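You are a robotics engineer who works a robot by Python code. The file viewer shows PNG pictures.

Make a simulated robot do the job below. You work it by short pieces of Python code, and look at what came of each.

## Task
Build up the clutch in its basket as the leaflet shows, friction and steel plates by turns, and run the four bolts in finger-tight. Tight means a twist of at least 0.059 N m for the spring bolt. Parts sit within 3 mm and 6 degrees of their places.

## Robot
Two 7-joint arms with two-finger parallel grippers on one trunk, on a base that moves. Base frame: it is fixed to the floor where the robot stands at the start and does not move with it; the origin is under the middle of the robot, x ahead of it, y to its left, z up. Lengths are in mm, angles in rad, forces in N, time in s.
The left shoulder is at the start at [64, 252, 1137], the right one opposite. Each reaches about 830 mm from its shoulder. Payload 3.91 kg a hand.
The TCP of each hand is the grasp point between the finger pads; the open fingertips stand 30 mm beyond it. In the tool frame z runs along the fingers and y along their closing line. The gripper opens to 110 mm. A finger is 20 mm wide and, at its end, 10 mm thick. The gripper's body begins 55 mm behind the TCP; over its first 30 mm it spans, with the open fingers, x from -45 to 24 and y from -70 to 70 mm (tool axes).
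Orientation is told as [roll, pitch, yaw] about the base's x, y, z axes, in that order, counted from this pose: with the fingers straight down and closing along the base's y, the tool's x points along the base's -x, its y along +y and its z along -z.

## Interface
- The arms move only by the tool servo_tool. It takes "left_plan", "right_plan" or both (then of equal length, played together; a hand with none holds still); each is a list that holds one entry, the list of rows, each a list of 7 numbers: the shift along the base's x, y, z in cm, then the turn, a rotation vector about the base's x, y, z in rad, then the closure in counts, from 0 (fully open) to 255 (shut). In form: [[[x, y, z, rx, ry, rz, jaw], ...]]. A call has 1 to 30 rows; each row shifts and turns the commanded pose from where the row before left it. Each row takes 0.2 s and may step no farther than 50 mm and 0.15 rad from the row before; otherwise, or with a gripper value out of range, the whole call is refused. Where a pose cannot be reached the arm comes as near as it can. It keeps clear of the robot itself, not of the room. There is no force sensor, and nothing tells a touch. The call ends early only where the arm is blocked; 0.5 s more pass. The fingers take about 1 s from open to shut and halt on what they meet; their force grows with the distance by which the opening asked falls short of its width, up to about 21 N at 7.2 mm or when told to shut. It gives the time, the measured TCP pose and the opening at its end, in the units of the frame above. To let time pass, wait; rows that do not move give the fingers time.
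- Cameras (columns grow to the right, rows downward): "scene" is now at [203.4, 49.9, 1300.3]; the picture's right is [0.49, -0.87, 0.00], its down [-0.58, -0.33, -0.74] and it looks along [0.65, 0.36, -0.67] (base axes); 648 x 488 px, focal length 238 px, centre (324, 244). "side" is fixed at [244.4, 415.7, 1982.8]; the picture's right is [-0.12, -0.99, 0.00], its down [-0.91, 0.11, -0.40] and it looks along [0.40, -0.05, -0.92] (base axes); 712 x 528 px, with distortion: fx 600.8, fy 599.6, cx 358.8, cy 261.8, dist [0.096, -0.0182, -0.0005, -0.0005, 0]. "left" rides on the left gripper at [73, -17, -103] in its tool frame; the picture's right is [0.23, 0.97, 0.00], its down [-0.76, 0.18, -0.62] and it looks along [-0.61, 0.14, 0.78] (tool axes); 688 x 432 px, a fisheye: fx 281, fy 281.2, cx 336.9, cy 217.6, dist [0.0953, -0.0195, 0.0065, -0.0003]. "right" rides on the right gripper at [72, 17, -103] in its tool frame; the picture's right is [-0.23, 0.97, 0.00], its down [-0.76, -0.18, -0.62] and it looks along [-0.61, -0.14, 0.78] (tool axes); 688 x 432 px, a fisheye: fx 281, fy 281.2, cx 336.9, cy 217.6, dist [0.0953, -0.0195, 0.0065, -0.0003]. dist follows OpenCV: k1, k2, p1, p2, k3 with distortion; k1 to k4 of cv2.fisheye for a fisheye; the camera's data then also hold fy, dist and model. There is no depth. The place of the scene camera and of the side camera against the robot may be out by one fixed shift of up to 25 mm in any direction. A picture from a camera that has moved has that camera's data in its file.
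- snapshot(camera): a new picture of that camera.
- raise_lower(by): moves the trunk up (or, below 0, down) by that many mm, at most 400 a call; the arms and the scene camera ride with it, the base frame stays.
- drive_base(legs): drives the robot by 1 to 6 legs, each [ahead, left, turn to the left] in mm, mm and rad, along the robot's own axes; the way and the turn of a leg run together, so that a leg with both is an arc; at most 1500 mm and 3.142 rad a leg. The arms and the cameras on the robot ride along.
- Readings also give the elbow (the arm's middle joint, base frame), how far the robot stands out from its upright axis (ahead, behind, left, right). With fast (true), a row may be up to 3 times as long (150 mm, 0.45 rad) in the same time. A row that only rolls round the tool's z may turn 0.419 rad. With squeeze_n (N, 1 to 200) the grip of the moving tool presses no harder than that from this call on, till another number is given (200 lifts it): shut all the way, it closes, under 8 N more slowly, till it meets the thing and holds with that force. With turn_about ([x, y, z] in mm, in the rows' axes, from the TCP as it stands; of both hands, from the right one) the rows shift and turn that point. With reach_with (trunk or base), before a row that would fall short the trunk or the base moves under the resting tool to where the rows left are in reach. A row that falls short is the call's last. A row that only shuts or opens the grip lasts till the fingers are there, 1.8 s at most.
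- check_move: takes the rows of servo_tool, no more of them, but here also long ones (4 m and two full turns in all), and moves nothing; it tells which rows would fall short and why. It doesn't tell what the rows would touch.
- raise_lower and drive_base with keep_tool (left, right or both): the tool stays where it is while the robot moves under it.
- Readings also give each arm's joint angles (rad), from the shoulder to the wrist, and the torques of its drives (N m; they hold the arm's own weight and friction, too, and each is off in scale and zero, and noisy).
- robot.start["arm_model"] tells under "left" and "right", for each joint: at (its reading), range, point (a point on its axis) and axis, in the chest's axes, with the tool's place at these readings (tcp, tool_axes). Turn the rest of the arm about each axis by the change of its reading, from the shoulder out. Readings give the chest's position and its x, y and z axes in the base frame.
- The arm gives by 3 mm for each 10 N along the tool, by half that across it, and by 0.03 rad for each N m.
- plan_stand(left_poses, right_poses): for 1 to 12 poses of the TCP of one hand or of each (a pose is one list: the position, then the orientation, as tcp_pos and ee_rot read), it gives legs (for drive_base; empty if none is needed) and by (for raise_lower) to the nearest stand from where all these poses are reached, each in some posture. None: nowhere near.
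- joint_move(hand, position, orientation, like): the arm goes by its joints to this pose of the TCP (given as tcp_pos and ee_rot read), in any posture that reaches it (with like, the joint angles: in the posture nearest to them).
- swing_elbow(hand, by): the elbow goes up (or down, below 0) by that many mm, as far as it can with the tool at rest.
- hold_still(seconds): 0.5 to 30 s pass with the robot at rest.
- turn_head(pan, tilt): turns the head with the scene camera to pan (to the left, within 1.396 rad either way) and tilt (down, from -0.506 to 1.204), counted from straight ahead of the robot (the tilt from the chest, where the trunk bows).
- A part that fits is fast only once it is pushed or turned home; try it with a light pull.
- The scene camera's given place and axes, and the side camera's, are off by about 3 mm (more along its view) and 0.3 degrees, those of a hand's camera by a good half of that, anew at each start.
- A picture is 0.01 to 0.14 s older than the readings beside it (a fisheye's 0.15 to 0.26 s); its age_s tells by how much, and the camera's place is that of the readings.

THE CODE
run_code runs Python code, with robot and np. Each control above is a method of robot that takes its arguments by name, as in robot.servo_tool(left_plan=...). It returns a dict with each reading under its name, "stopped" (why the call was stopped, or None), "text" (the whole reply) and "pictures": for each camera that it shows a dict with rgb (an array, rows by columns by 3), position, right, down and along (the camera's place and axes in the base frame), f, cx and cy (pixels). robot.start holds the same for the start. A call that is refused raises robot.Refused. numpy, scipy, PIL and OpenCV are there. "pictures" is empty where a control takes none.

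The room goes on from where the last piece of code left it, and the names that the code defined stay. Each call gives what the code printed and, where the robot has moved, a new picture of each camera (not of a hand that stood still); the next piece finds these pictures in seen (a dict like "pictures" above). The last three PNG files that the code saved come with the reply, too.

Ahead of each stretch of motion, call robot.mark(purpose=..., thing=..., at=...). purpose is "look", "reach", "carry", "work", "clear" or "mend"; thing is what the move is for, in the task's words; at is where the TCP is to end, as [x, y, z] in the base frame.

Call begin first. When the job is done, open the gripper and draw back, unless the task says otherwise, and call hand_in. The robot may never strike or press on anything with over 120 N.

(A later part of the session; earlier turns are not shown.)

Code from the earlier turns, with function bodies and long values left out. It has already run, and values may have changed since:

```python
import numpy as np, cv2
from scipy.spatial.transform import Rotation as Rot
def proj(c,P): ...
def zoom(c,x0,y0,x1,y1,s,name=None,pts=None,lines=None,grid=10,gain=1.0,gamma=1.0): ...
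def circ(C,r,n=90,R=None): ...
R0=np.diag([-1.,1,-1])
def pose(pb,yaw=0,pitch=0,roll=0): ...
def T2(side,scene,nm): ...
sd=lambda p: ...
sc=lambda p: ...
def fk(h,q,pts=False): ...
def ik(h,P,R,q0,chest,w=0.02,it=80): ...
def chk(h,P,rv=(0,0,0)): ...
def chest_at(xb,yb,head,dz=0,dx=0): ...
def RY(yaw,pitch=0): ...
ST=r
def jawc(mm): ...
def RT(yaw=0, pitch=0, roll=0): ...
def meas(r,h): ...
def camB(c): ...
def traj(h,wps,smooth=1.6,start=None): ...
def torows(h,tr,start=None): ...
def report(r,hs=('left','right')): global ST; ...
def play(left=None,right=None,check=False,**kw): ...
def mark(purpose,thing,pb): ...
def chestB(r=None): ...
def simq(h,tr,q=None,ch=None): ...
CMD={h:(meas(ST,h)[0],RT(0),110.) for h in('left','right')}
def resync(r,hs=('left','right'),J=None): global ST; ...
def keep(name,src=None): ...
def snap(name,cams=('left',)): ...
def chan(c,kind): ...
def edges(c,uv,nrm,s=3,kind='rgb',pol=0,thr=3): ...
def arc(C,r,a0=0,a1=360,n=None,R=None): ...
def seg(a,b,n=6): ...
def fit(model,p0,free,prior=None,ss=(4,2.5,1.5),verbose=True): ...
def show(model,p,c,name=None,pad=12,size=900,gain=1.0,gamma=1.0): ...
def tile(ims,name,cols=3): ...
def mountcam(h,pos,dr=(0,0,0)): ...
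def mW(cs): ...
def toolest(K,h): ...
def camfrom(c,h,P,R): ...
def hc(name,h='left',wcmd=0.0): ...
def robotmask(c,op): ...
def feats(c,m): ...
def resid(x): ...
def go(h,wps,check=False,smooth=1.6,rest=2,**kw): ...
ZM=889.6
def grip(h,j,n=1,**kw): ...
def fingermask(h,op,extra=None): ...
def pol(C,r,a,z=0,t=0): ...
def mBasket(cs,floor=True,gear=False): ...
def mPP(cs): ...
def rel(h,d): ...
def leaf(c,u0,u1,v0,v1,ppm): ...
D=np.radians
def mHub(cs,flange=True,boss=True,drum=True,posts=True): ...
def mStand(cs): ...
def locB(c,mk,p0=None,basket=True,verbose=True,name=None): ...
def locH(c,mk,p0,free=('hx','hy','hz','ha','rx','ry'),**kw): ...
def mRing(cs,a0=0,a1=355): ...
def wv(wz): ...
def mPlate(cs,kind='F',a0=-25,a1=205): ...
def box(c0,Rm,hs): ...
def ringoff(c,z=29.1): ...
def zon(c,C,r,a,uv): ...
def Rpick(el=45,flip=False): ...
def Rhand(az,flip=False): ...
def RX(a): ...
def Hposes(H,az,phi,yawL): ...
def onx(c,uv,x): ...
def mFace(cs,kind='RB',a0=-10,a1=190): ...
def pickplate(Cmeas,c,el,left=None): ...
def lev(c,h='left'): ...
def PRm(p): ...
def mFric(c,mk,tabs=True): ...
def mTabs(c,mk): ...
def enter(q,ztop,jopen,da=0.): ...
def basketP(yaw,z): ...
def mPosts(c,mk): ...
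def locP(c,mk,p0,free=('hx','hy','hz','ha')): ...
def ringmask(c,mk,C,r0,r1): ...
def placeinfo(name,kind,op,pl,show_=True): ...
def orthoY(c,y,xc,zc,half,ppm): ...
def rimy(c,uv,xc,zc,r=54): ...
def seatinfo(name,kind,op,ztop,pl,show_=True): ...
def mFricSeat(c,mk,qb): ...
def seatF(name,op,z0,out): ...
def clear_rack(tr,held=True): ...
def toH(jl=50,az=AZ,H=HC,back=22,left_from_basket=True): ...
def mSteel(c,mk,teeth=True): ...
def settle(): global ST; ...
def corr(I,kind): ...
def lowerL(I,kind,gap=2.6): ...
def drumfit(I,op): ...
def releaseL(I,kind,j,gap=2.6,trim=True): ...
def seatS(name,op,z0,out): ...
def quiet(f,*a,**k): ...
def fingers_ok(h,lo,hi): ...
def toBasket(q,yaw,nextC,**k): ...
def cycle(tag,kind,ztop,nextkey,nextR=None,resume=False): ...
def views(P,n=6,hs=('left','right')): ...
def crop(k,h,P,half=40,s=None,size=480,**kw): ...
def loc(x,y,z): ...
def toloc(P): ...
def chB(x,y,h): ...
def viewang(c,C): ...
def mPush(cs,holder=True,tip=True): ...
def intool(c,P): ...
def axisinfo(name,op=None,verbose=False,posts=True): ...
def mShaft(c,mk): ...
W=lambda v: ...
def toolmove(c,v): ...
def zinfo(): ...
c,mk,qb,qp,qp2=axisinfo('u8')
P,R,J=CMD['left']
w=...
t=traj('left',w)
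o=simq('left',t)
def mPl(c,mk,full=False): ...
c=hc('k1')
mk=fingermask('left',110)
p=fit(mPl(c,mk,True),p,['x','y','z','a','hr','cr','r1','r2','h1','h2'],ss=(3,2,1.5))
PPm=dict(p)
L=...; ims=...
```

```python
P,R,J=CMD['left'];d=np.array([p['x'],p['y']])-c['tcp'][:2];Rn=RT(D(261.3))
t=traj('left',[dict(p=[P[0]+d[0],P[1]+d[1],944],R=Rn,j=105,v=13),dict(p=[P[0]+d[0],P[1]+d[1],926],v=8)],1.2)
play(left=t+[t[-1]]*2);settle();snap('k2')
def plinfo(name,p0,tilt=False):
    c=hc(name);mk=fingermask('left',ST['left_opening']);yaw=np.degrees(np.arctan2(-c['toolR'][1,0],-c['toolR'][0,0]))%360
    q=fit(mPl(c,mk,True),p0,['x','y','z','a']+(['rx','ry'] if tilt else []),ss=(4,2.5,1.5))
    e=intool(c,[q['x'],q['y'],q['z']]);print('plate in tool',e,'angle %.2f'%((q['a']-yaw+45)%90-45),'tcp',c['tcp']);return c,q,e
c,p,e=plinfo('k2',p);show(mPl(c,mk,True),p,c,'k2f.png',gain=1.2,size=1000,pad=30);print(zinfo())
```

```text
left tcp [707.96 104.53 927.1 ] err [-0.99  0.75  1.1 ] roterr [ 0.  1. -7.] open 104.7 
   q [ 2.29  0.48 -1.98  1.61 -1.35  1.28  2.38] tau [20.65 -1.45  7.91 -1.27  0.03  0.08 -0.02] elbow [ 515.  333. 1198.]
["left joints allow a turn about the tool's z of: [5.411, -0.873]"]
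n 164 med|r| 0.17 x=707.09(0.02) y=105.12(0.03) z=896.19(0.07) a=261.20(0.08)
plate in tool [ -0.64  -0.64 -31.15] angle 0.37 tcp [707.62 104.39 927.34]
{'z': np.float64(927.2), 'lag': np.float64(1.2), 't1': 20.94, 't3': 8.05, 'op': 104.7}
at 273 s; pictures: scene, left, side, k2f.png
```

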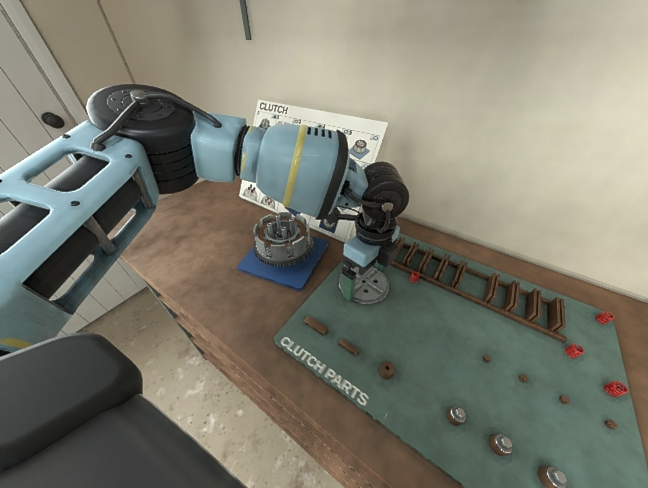

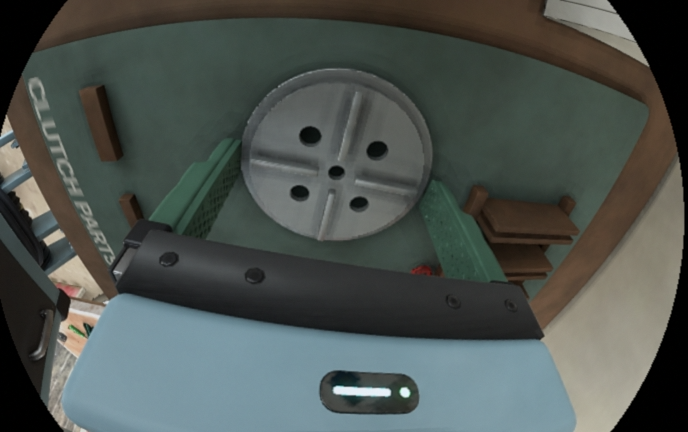

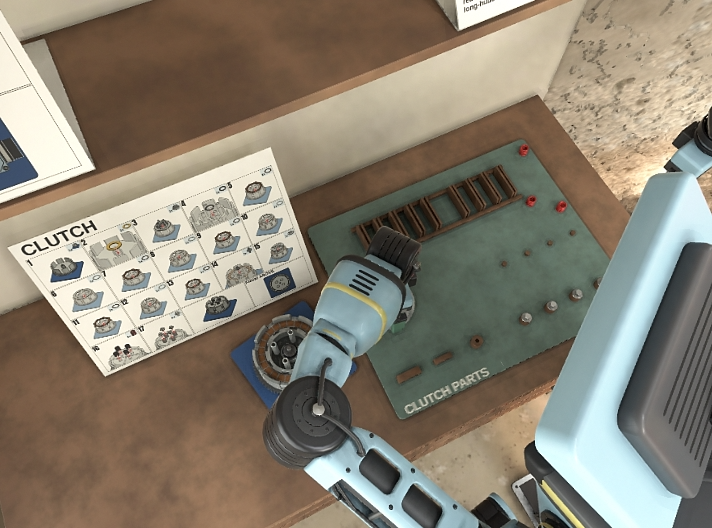

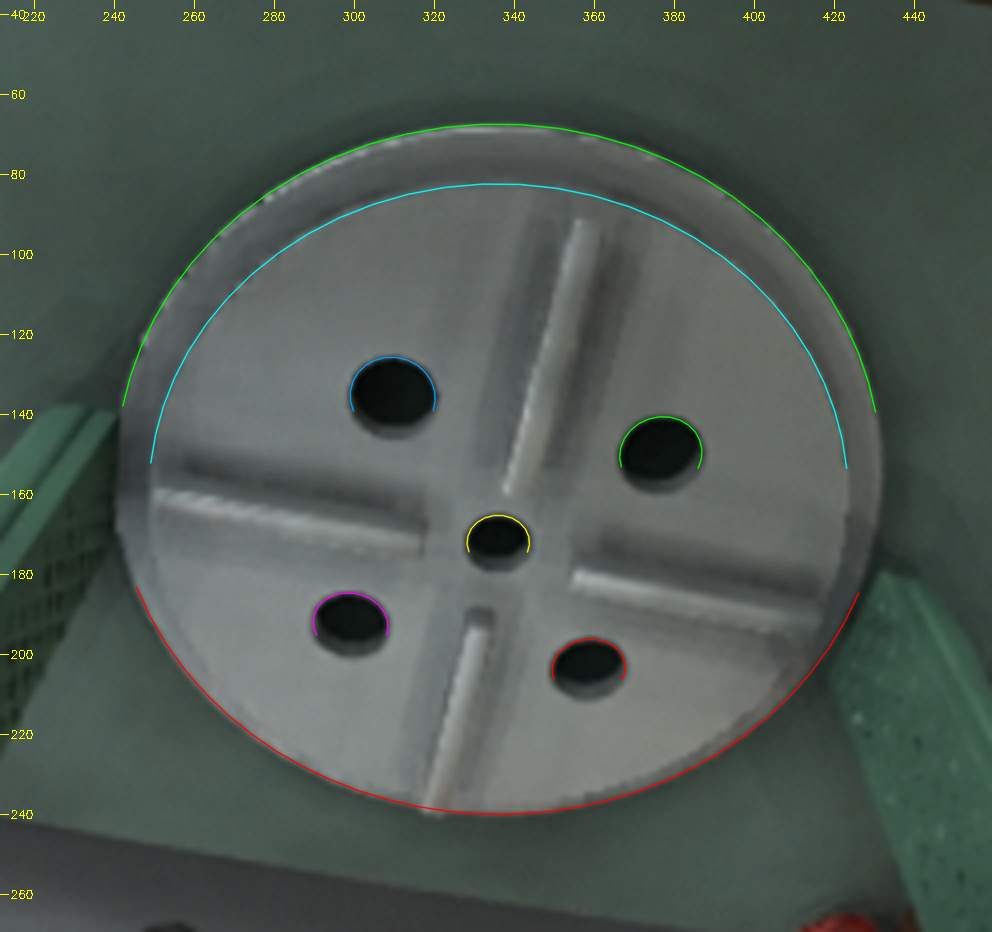

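```python
P,R,J=CMD['left'];d=toolmove(c,(e[0]*.8,e[1]));Pn=P+d+[0,0,-4.9]
quiet(play,left=[(P+d+[0,0,-2],R,100.5),(Pn,R,100.5),(Pn,R,100.5),(Pn,R,100.5)]);z=zinfo();print(z)
if abs(z['lag']-1.2)<1.3:
    quiet(play,left=[(Pn,R,0.)]);settle();print(zinfo())
snap('k3');c,p,e=plinfo('k3',p,True);show(mPl(c,mk,True),p,c,'k3f.png',gain=1.2,size=1000,pad=30)
```

```text
{'z': np.float64(924.0), 'lag': np.float64(2.9), 't1': 18.43, 't3': 6.77, 'op': 100.8}
Traceback (most recent call last):
  File "code105", line 6, in <module>
    snap('k3');c,p,e=plinfo('k3',p,True);show(mPl(c,mk,True),p,c,'k3f.png',gain=1.2,size=1000,pad=30)
                     ~~~~~~^^^^^^^^^^^^^
  File "code104", line 7, in plinfo
    q=fit(mPl(c,mk,True),p0,['x','y','z','a']+(['rx','ry'] if tilt else []),ss=(4,2.5,1.5))
KeyError: 'rx'
at 274 s; pictures: scene, left, side
```

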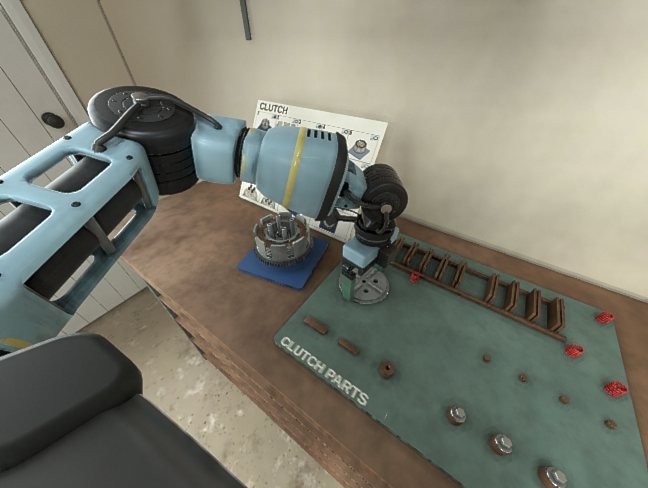

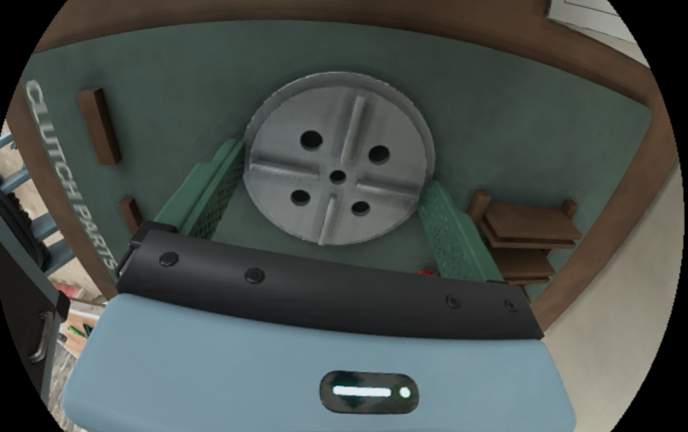

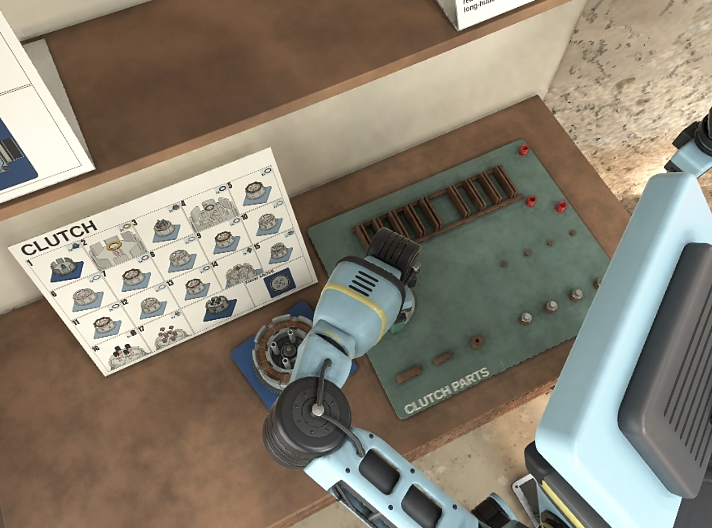

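```python
p.update(rx=0,ry=0);c,p,e=plinfo('k3',p,True)
P,R,J=CMD['left'];Pn=P+[0,0,1.2]
quiet(play,left=[(Pn,R,J),(Pn,R,0.)]);settle();print(zinfo())
snap('k4');c,p,e=plinfo('k4',p,True);show(mPl(c,mk,True),p,c,'k4f.png',gain=1.2,size=1000,pad=30)
```

```text
n 162 med|r| 0.14 x=707.59(0.02) y=104.99(0.03) z=896.20(0.08) a=261.24(0.08) rx=0.10(0.10) ry=0.33(0.10)
plate in tool [  0.25   0.35 -28.14] angle 0.40 tcp [707.27 105.29 924.34]
{'z': np.float64(924.0), 'lag': np.float64(1.7), 't1': 19.48, 't3': 7.22, 'op': 95.5}
n 157 med|r| 0.16 x=707.42(0.02) y=105.02(0.04) z=896.25(0.09) a=261.12(0.08) rx=0.08(0.10) ry=0.36(0.10)
plate in tool [  0.19   0.07 -28.13] angle 0.28 tcp [707.35 105.21 924.39]
at 275 s; pictures: scene, left, side, k4f.png
```

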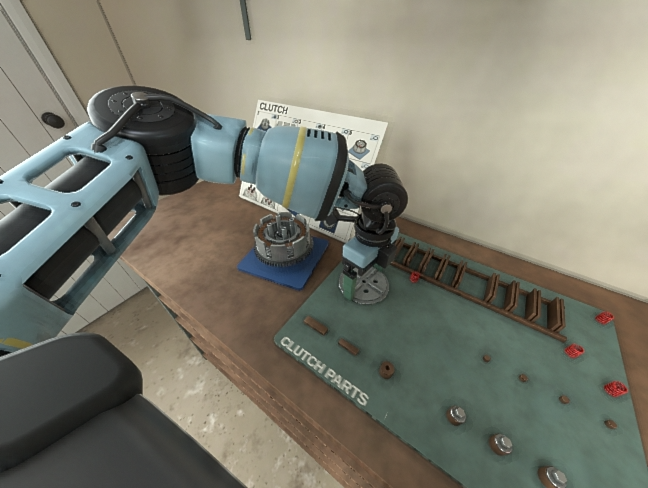

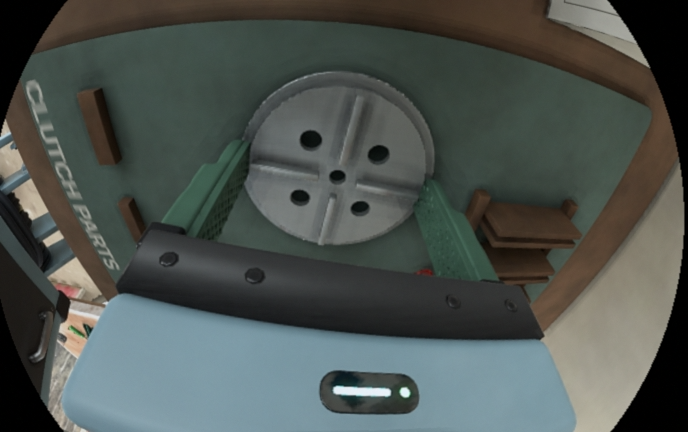

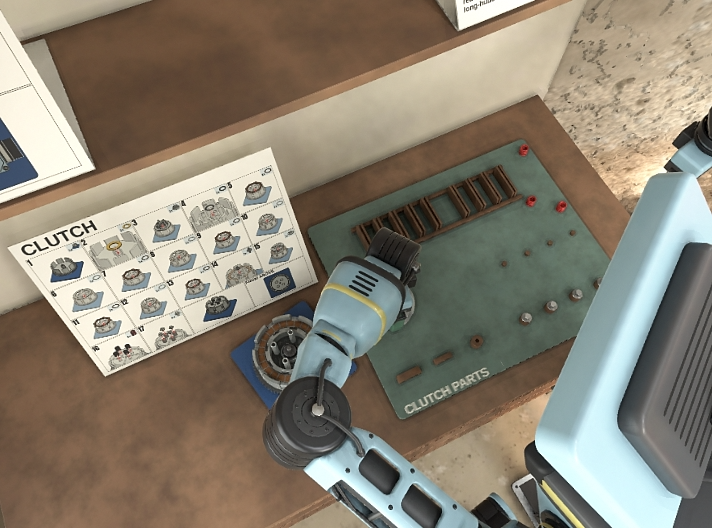

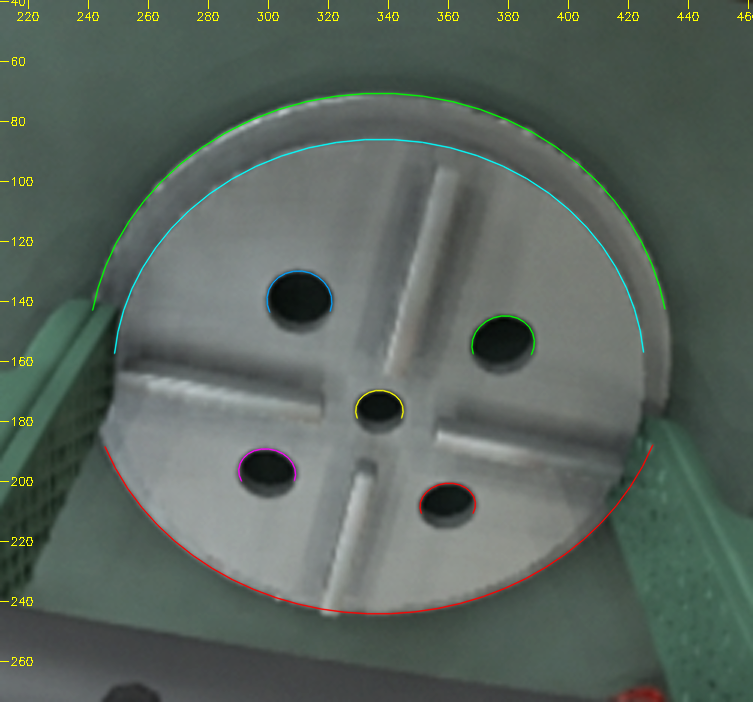

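```python
P,R,J=CMD['left'];yaw=282.55
Pb=basketP(yaw,1029)+[.6,-1.6,0]
w=[dict(p=P+[0,0,8],v=6),dict(p=P+[0,0,45],v=20),dict(p=[703,150,1030],R=RT(D(266)),v=30),dict(p=[689,265,1047],R=RT(D(279)),v=32),dict(p=Pb+[0,0,12],R=RT(D(yaw)),v=18),dict(p=Pb,v=8)]
t=traj('left',w);o=simq('left',t);print(len(t),o[:,7].max(),o[:,6].max());print(np.array([x[0] for x in t]).round())
assert all(x[0][2]>1027 for x in t if x[0][1]>180)
mark('carry','pressure plate',basketP(yaw,1000))
play(left=t+[t[-1]]*2);settle();snap('k5');print(zinfo())
def ppinfo(name):
    c=hc(name);mk=fingermask('left',ST['left_opening']);yaw=np.degrees(np.arctan2(-c['toolR'][1,0],-c['toolR'][0,0]))%360
    C=c['tcp']+c['toolR']@R0@[.2,.07,-28.13]
    c,q,e=plinfo(name,dict(PPm,x=C[0],y=C[1],z=C[2],a=yaw+.3,rx=0,ry=0),True);C=np.array([q['x'],q['y'],q['z']]);b0=basketP(yaw,0)
    qb=locB(c,ringmask(c,mk,C-[0,0,4],-1,56.5),dict(x=b0[0],y=b0[1]))
    print('basket in tool',intool(c,[qb['x'],qb['y'],C[2]]),'basket-plate',np.array([qb['x'],qb['y']])-C[:2],'dang %.2f'%((qb['sa']-q['a']+45)%90-45),'top over rim %.1f'%(C[2]-qb['zt']))
    return c,q,qb
c,q,qb=ppinfo('k5')
L=[proj(c,circ(pol([qb['x'],qb['y']],25,57.6+90*k,qb['zt']+17),5.1)) for k in range(4)]+[proj(c,cv) for _,cv,_ in mPl(c,mk,True)(q)]
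zoom(c,215,35,465,275,4,'k5f.png',lines=L,gain=1.3)
```

```text
15 0.0006347976060514762 2.378220879723366
[[ 708.  104.  924.]
 [ 708.  104.  932.]
 [ 708.  104.  948.]
 [ 708.  108.  968.]
 [ 706.  122.  992.]
 [ 704.  140. 1015.]
 [ 701.  164. 1031.]
 [ 698.  194. 1037.]
 [ 694.  226. 1041.]
 [ 690.  255. 1045.]
 [ 687.  278. 1045.]
 [ 685.  296. 1043.]
 [ 684.  306. 1038.]
 [ 683.  308. 1032.]
 [ 683.  308. 1029.]]
left tcp [ 681.95  310.5  1030.1 ] err [-1.46  2.36  1.1 ] roterr [-5. -0. -5.] open 95.5 
   q [ 2.51  0.93 -2.    1.63 -1.29  1.52  2.33] tau [18.18 -4.32  8.73 -1.49  0.03  0.11 -0.04] elbow [ 403.  442. 1225.]
["left joints allow a turn about the tool's z of: [5.236, -0.698]"]
{'z': np.float64(1030.4), 'lag': np.float64(1.4), 't1': 18.21, 't3': 8.53, 'op': 95.5}
n 158 med|r| 0.17 x=681.84(0.03) y=309.77(0.03) z=1002.49(0.09) a=282.58(0.08) rx=-0.50(0.10) ry=0.36(0.11)
plate in tool [  0.01   0.05 -28.08] angle 0.34 tcp [ 681.76  309.89 1030.57]
n 81 med|r| 0.21 x=682.00(0.05) y=309.09(0.04) zt=966.24(0.19) sa=12.89(0.07)
basket in tool [  0.7    0.07 -28.08] basket-plate [ 0.17 -0.67] dang 0.30 top over rim 36.2
at 279 s; pictures: scene, left, side, k5f.png
```

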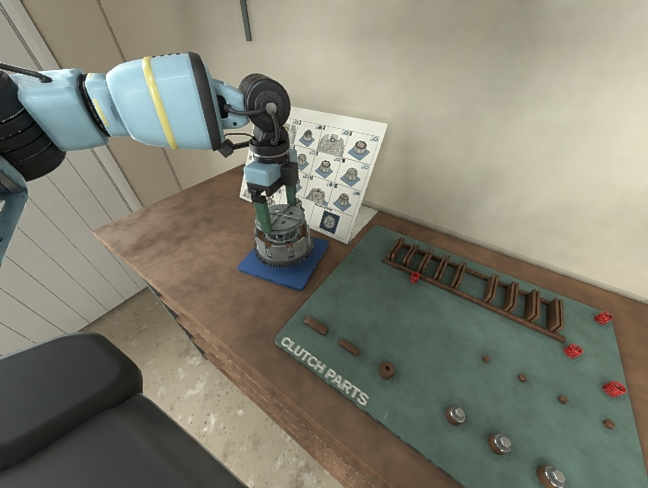

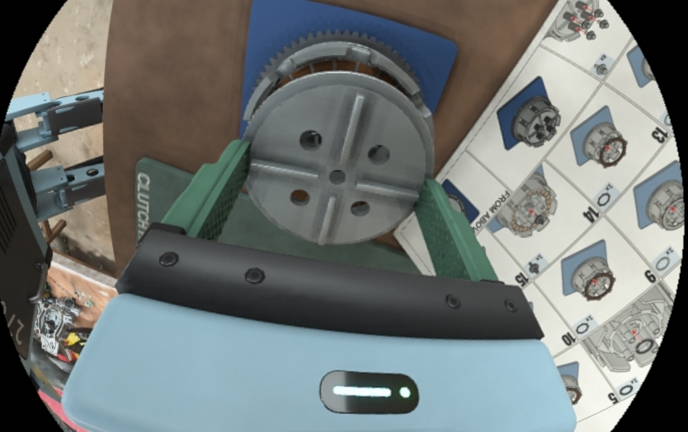

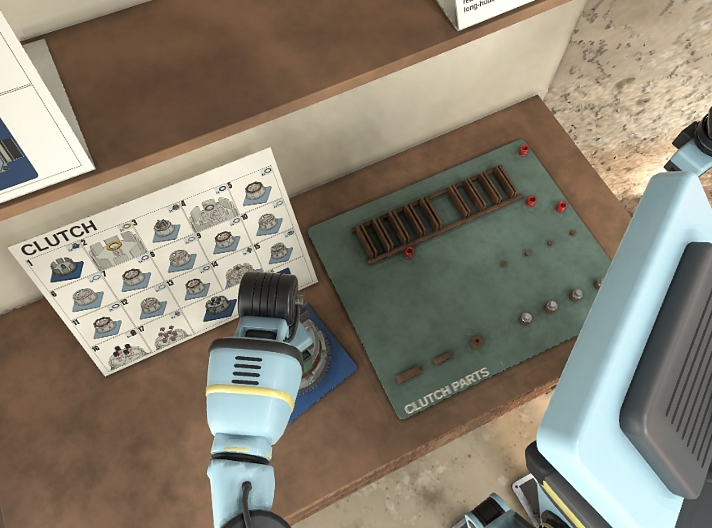

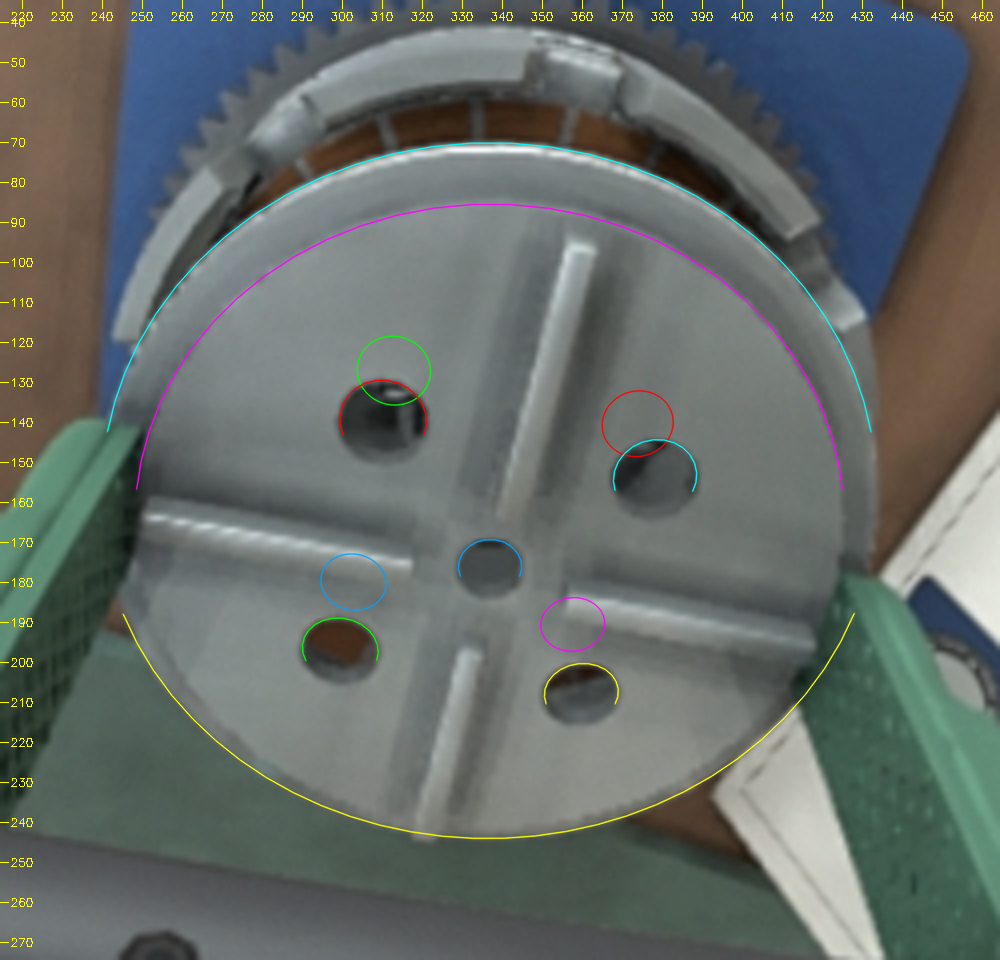

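```python
P,R,J=CMD['left']
t=traj('left',[dict(p=P+[0,-.2,-8],v=4)],1.2);quiet(play,left=t+[t[-1]]*2);settle();print(zinfo());snap('k6')
c,q,qb=ppinfo('k6')
def holeview(c,q,qb,name):
    ims=[]
    for k in range(4):
        H=pol([q['x'],q['y']],25,q['a']+45+90*k,q['z']);uv=np.atleast_2d(proj(c,[H]))[0].astype(int)
        Pp=pol([q['x'],q['y']],25,q['a']+45+90*k,qb['zt']+16.7)
        L=[proj(c,circ(Pp,r)) for r in(5.1,3.0)]
        ims.append(zoom(c,uv[0]-15,uv[1]-18,uv[0]+15,uv[1]+12,15,gain=1.5,grid=5))
        ims.append(zoom(c,uv[0]-15,uv[1]-18,uv[0]+15,uv[1]+12,15,gain=1.5,lines=L,grid=5))
    tile(ims,name,cols=4)
holeview(c,q,qb,'k6h.png')
```

```text
{'z': np.float64(1021.5), 'lag': np.float64(0.5), 't1': 17.85, 't3': 8.71, 'op': 95.5}
n 155 med|r| 0.17 x=682.61(0.03) y=309.66(0.03) z=994.27(0.09) a=282.52(0.08) rx=-0.28(0.10) ry=0.31(0.11)
plate in tool [  0.03   0.01 -27.99] angle 0.31 tcp [ 682.57  309.79 1022.26]
n 80 med|r| 0.13 x=682.53(0.04) y=309.18(0.04) zt=967.21(0.22) sa=12.85(0.07)
basket in tool [  0.48  -0.17 -27.99] basket-plate [-0.08 -0.48] dang 0.34 top over rim 27.1
at 281 s; pictures: scene, left, side, k6h.png
```

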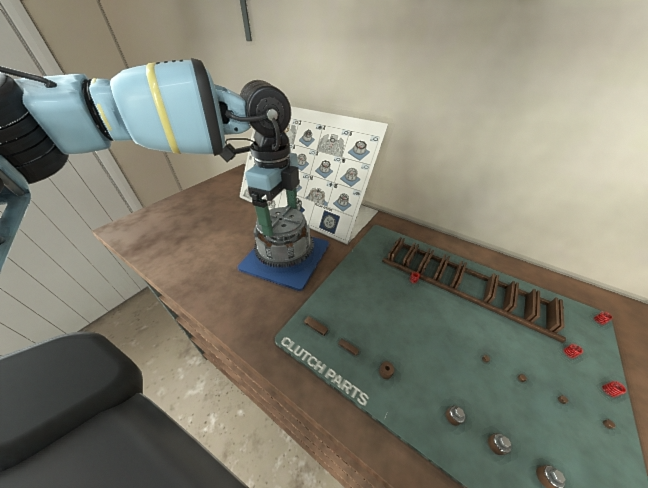

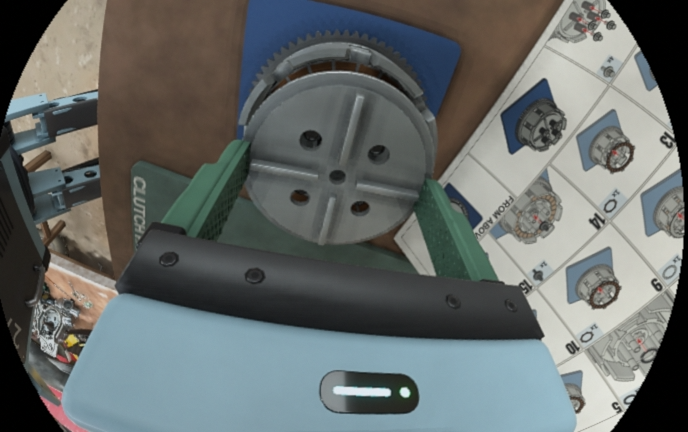

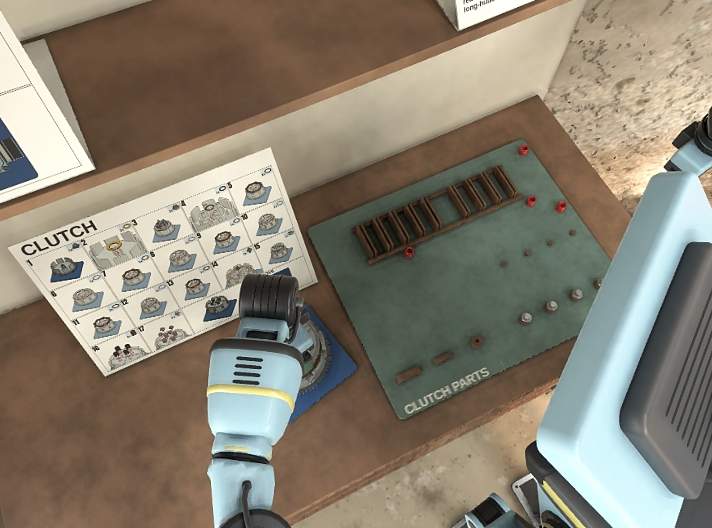

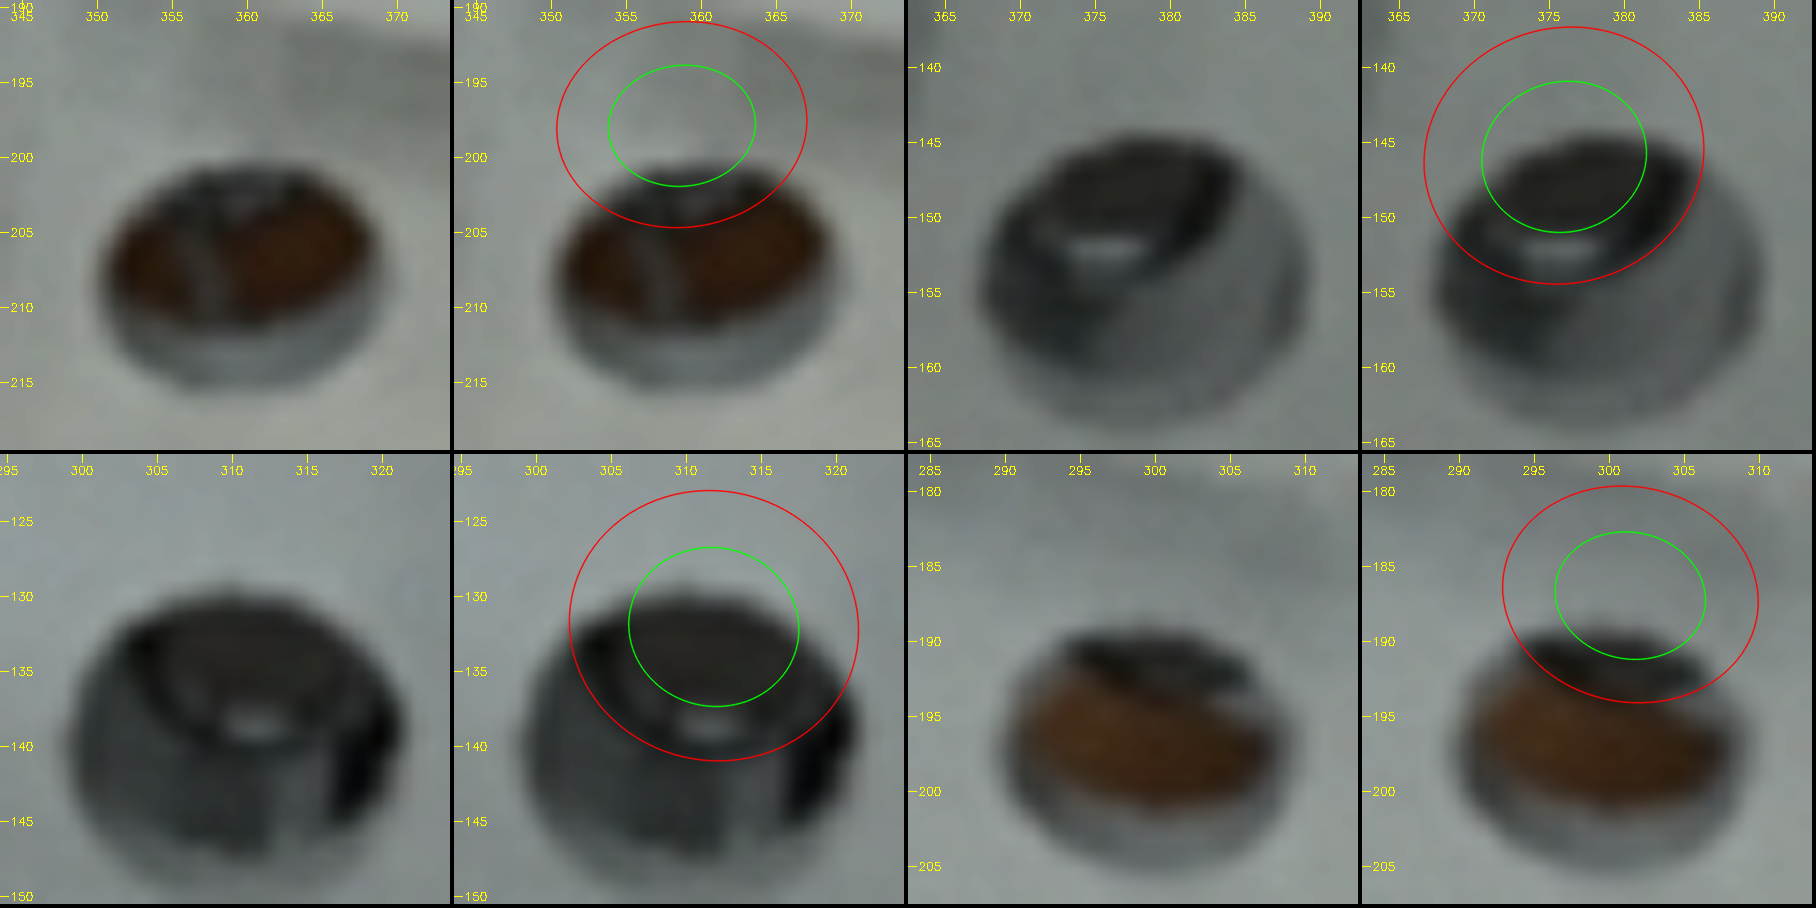

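```python
P,R,J=CMD['left'];d=toolmove(c,(0,-.2))
t=traj('left',[dict(p=P+d+[0,0,-6],v=2.5)],1.2);quiet(play,left=t+[t[-1]]*2);z=zinfo();print(z)
if z['lag']<2 and z['t1']>16.6:
    P,R,J=CMD['left'];t=traj('left',[dict(p=[P[0],P[1],1000.3],v=4)],1.2);quiet(play,left=t+[t[-1]]*2)
settle();print(zinfo());snap('k7');c,q,qb=ppinfo('k7')
zoom(c,215,35,465,275,4,'k7.png',gain=1.3)
```

```text
{'z': np.float64(1015.8), 'lag': np.float64(0.8), 't1': 18.05, 't3': 8.51, 'op': 95.5}
{'z': np.float64(1001.6), 'lag': np.float64(1.3), 't1': 17.95, 't3': 8.47, 'op': 95.5}
n 131 med|r| 0.27 x=681.84(0.03) y=309.84(0.04) z=973.06(0.11) a=282.99(0.15) rx=-0.47(0.13) ry=0.27(0.12)
plate in tool [  0.09   0.01 -28.47] angle 0.83 tcp [ 681.79  310.05 1001.53]
n 100 med|r| 0.11 x=682.45(0.03) y=309.83(0.03) zt=967.84(0.07) sa=12.72(0.06)
basket in tool [  0.22   0.61 -28.47] basket-plate [ 0.62 -0.01] dang -0.27 top over rim 5.2
at 284 s; pictures: scene, left, side, k7.png
```

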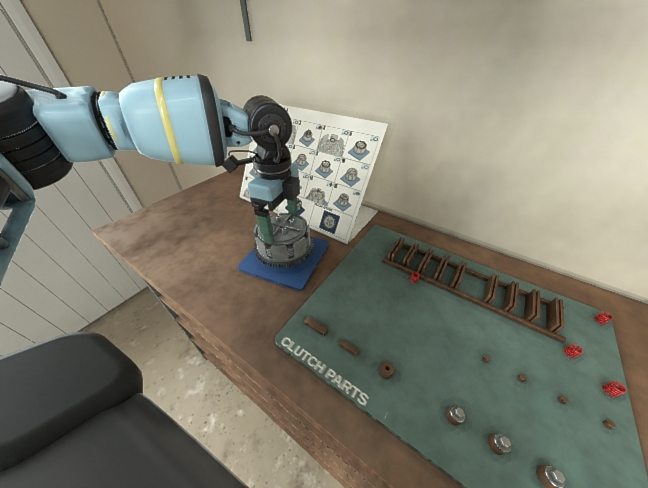

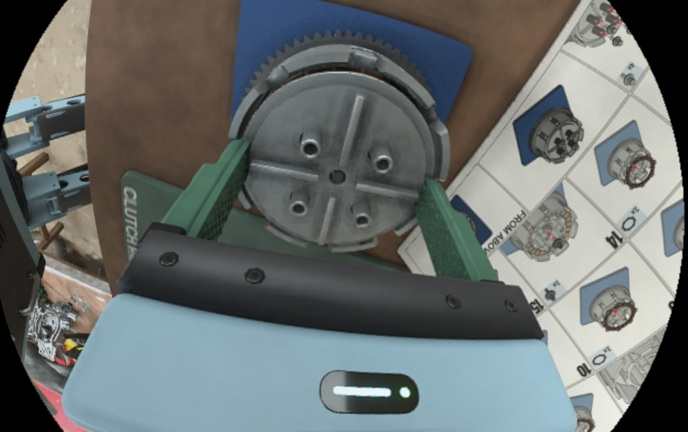

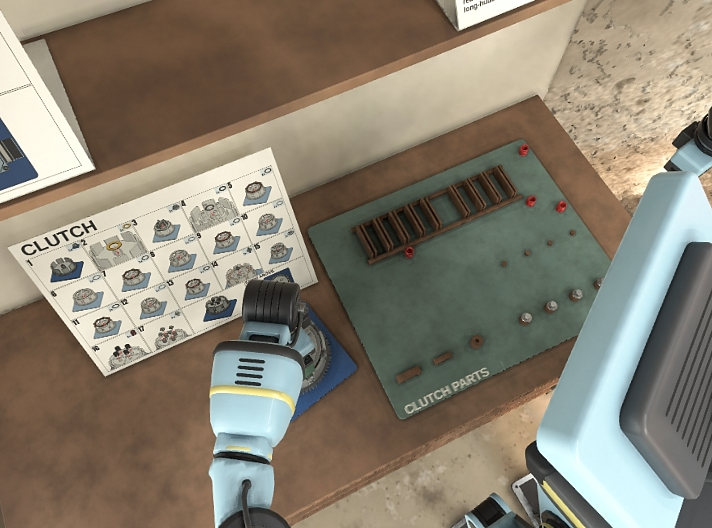

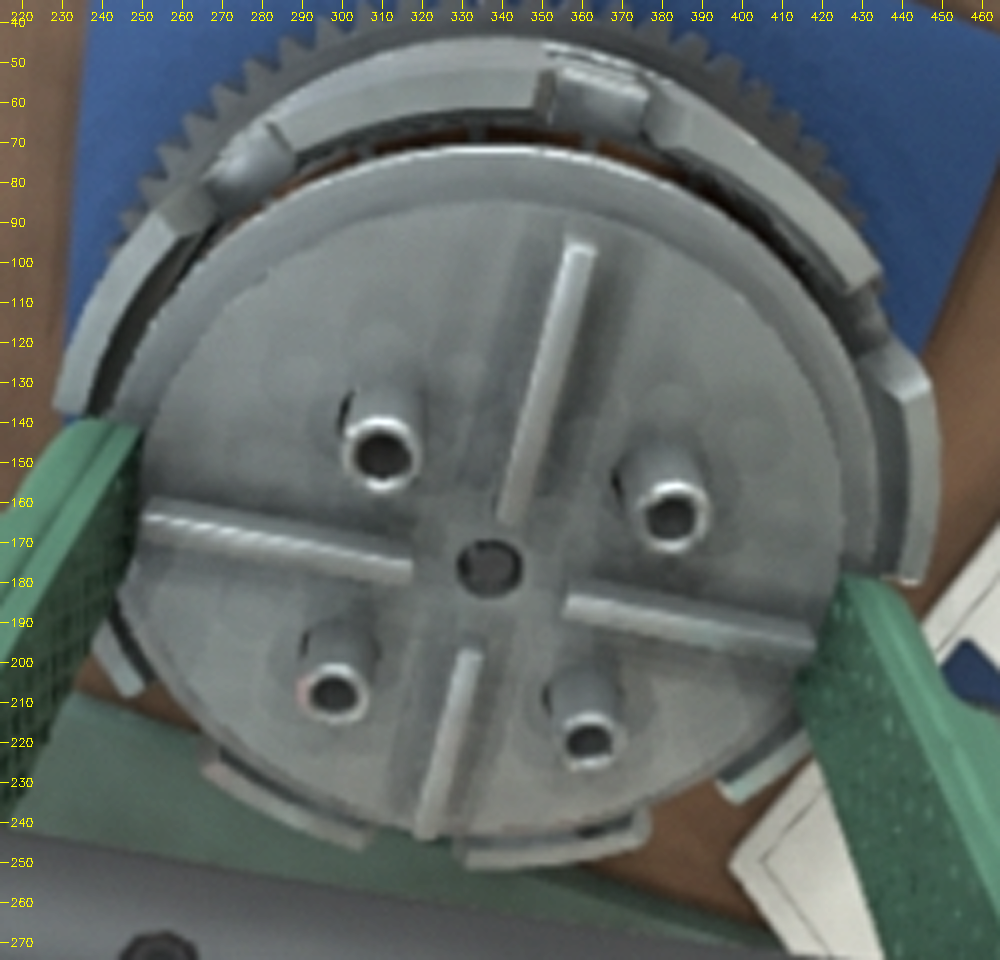

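```python
P,R,J=CMD['left'];Pn=P+toolmove(c,(0,.4))+[0,0,-1.2]
quiet(play,left=[(Pn,R,0.)]*2);print(zinfo())
mark('clear','pressure plate',Pn)
quiet(play,left=[(Pn,R,104.)]);settle();print(zinfo());snap('k8')
c,mk,qb,qp,qp2=axisinfo('k8')
def mPl2(c,mk):
    m0=mPl(c,mk,True)
    return lambda p:m0(p)[5:]
q=fit(mPl2(c,mk),dict(PPm,x=qb['x'],y=qb['y'],z=qb['zt']-1.5,a=282.6,rx=0,ry=0),['x','y','z'],ss=(4,2.5,1.5))
q=fit(mPl2(c,mk),q,['x','y','z','rx','ry'],ss=(2.5,1.5));print('top over rim',q['z']-qb['zt'])
zoom(c,215,35,465,275,4,'k8.png',gain=1.3,lines=[proj(c,cv) for _,cv,_ in mPl2(c,mk)(q)])
```

```text
{'z': np.float64(999.5), 'lag': np.float64(0.4), 't1': 17.88, 't3': 8.67, 'op': 95.5}
{'z': np.float64(999.5), 'lag': np.float64(0.4), 't1': 17.42, 't3': 8.31, 'op': 104.2}
n 117 med|r| 0.12 x=682.93(0.03) y=310.43(0.03) zt=966.94(0.07) sa=12.75(0.06)
n 110 med|r| 0.18 hx=682.70(0.05) hy=310.96(0.08) hz=933.23(0.13) ha=12.36(0.06)
n 110 med|r| 0.18 hx=682.67(0.03) hy=311.03(0.03) ha=12.36(0.06)
n 73 med|r| 0.26 x=682.58(0.04) y=310.32(0.04) z=963.76(0.11)
n 70 med|r| 0.29 x=682.70(0.05) y=310.34(0.04) z=963.50(0.15) rx=-0.49(0.19) ry=0.45(0.19)
top over rim -3.442409855342362
at 286 s; pictures: scene, left, side, k8.png
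```

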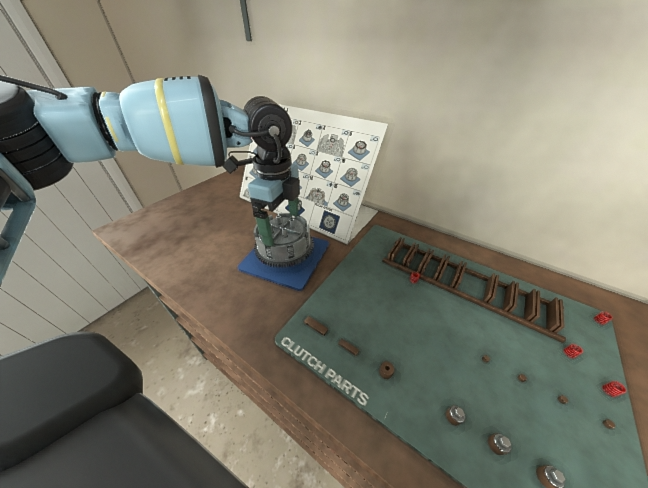

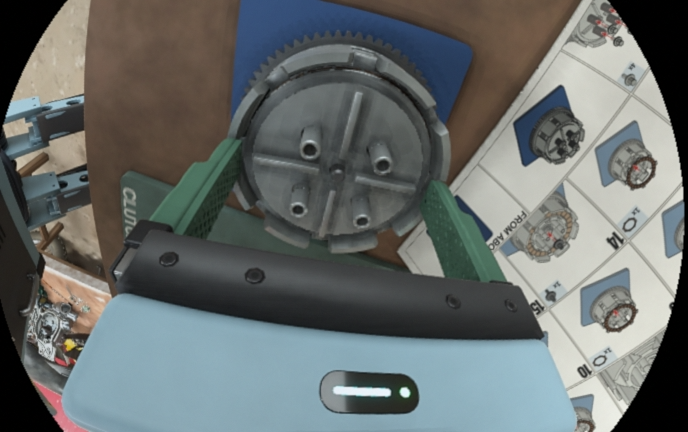

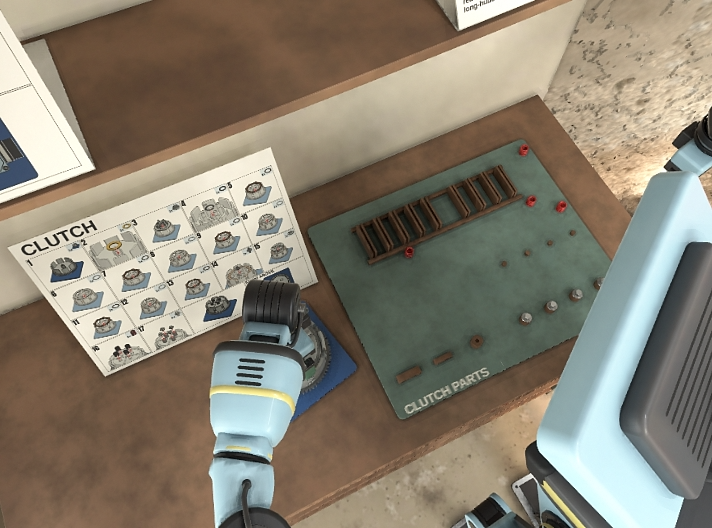

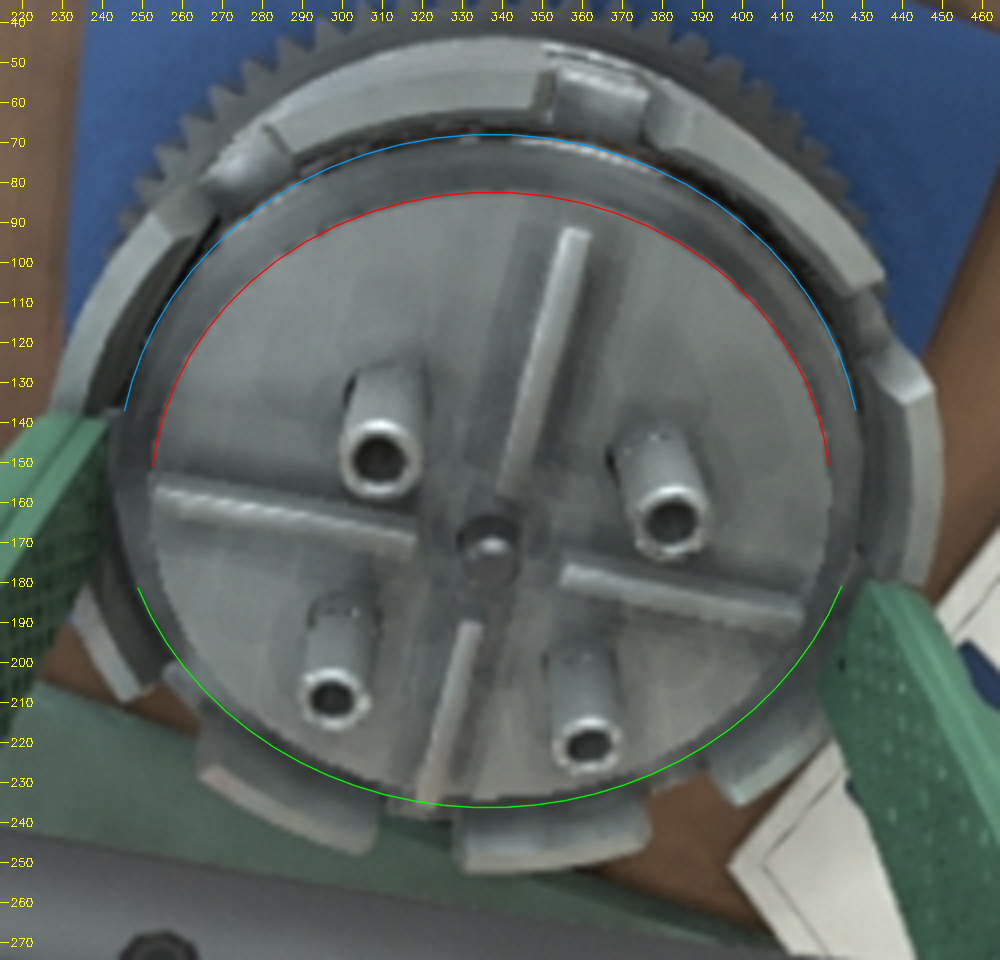

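```python
SPR={'a':(780,19),'b':(776,-258),'c':(738,-307),'d':(880,-311)}
for k,(x,y) in SPR.items():
    V=views((x,y,900),6);print(k,[(v[0],v[1],v[2],v[4]) for v in V])
ims=[]
for k,h in[('k1','left'),('u1','left'),('h2','left'),('s1f','right'),('f1b','right'),('h1','left')]:
    cc=hc(k,h);L=[proj(cc,circ([780,19,z],8.25)) for z in(ZM,ZM+22)]
    ims.append(crop(k,h,(780,19,900),32,size=560,gain=1.4,lines=L))
tile(ims,'sp_a.png')
```

```text
a [(174, 's1f', 'right', 43), (186, 'f1b', 'right', 40), (189, 'h2', 'left', 45), (196, 's2e', 'right', 45), (201, 's1e', 'right', 44), (215, 'f1a', 'right', 41)]
b [(198, 'f4e', 'right', 44), (208, 'f3e', 'right', 41), (223, 'f1f', 'right', 31), (224, 'f2e', 'right', 37), (243, 'f1e', 'right', 34), (272, 'now0', 'right', 26)]
c [(193, 'f4e', 'right', 45), (212, 'f3e', 'right', 40), (235, 'f2e', 'right', 35), (245, 'f1f', 'right', 28), (261, 'f1e', 'right', 31), (316, 's4e', 'right', 26)]
d [(293, 'f4e', 'right', 28), (306, 'f3e', 'right', 26), (321, 'f1f', 'right', 21), (322, 'f2e', 'right', 25), (342, 'f1e', 'right', 23), (366, 'now0', 'right', 19)]
at 286 s; pictures: sp_a.png
```

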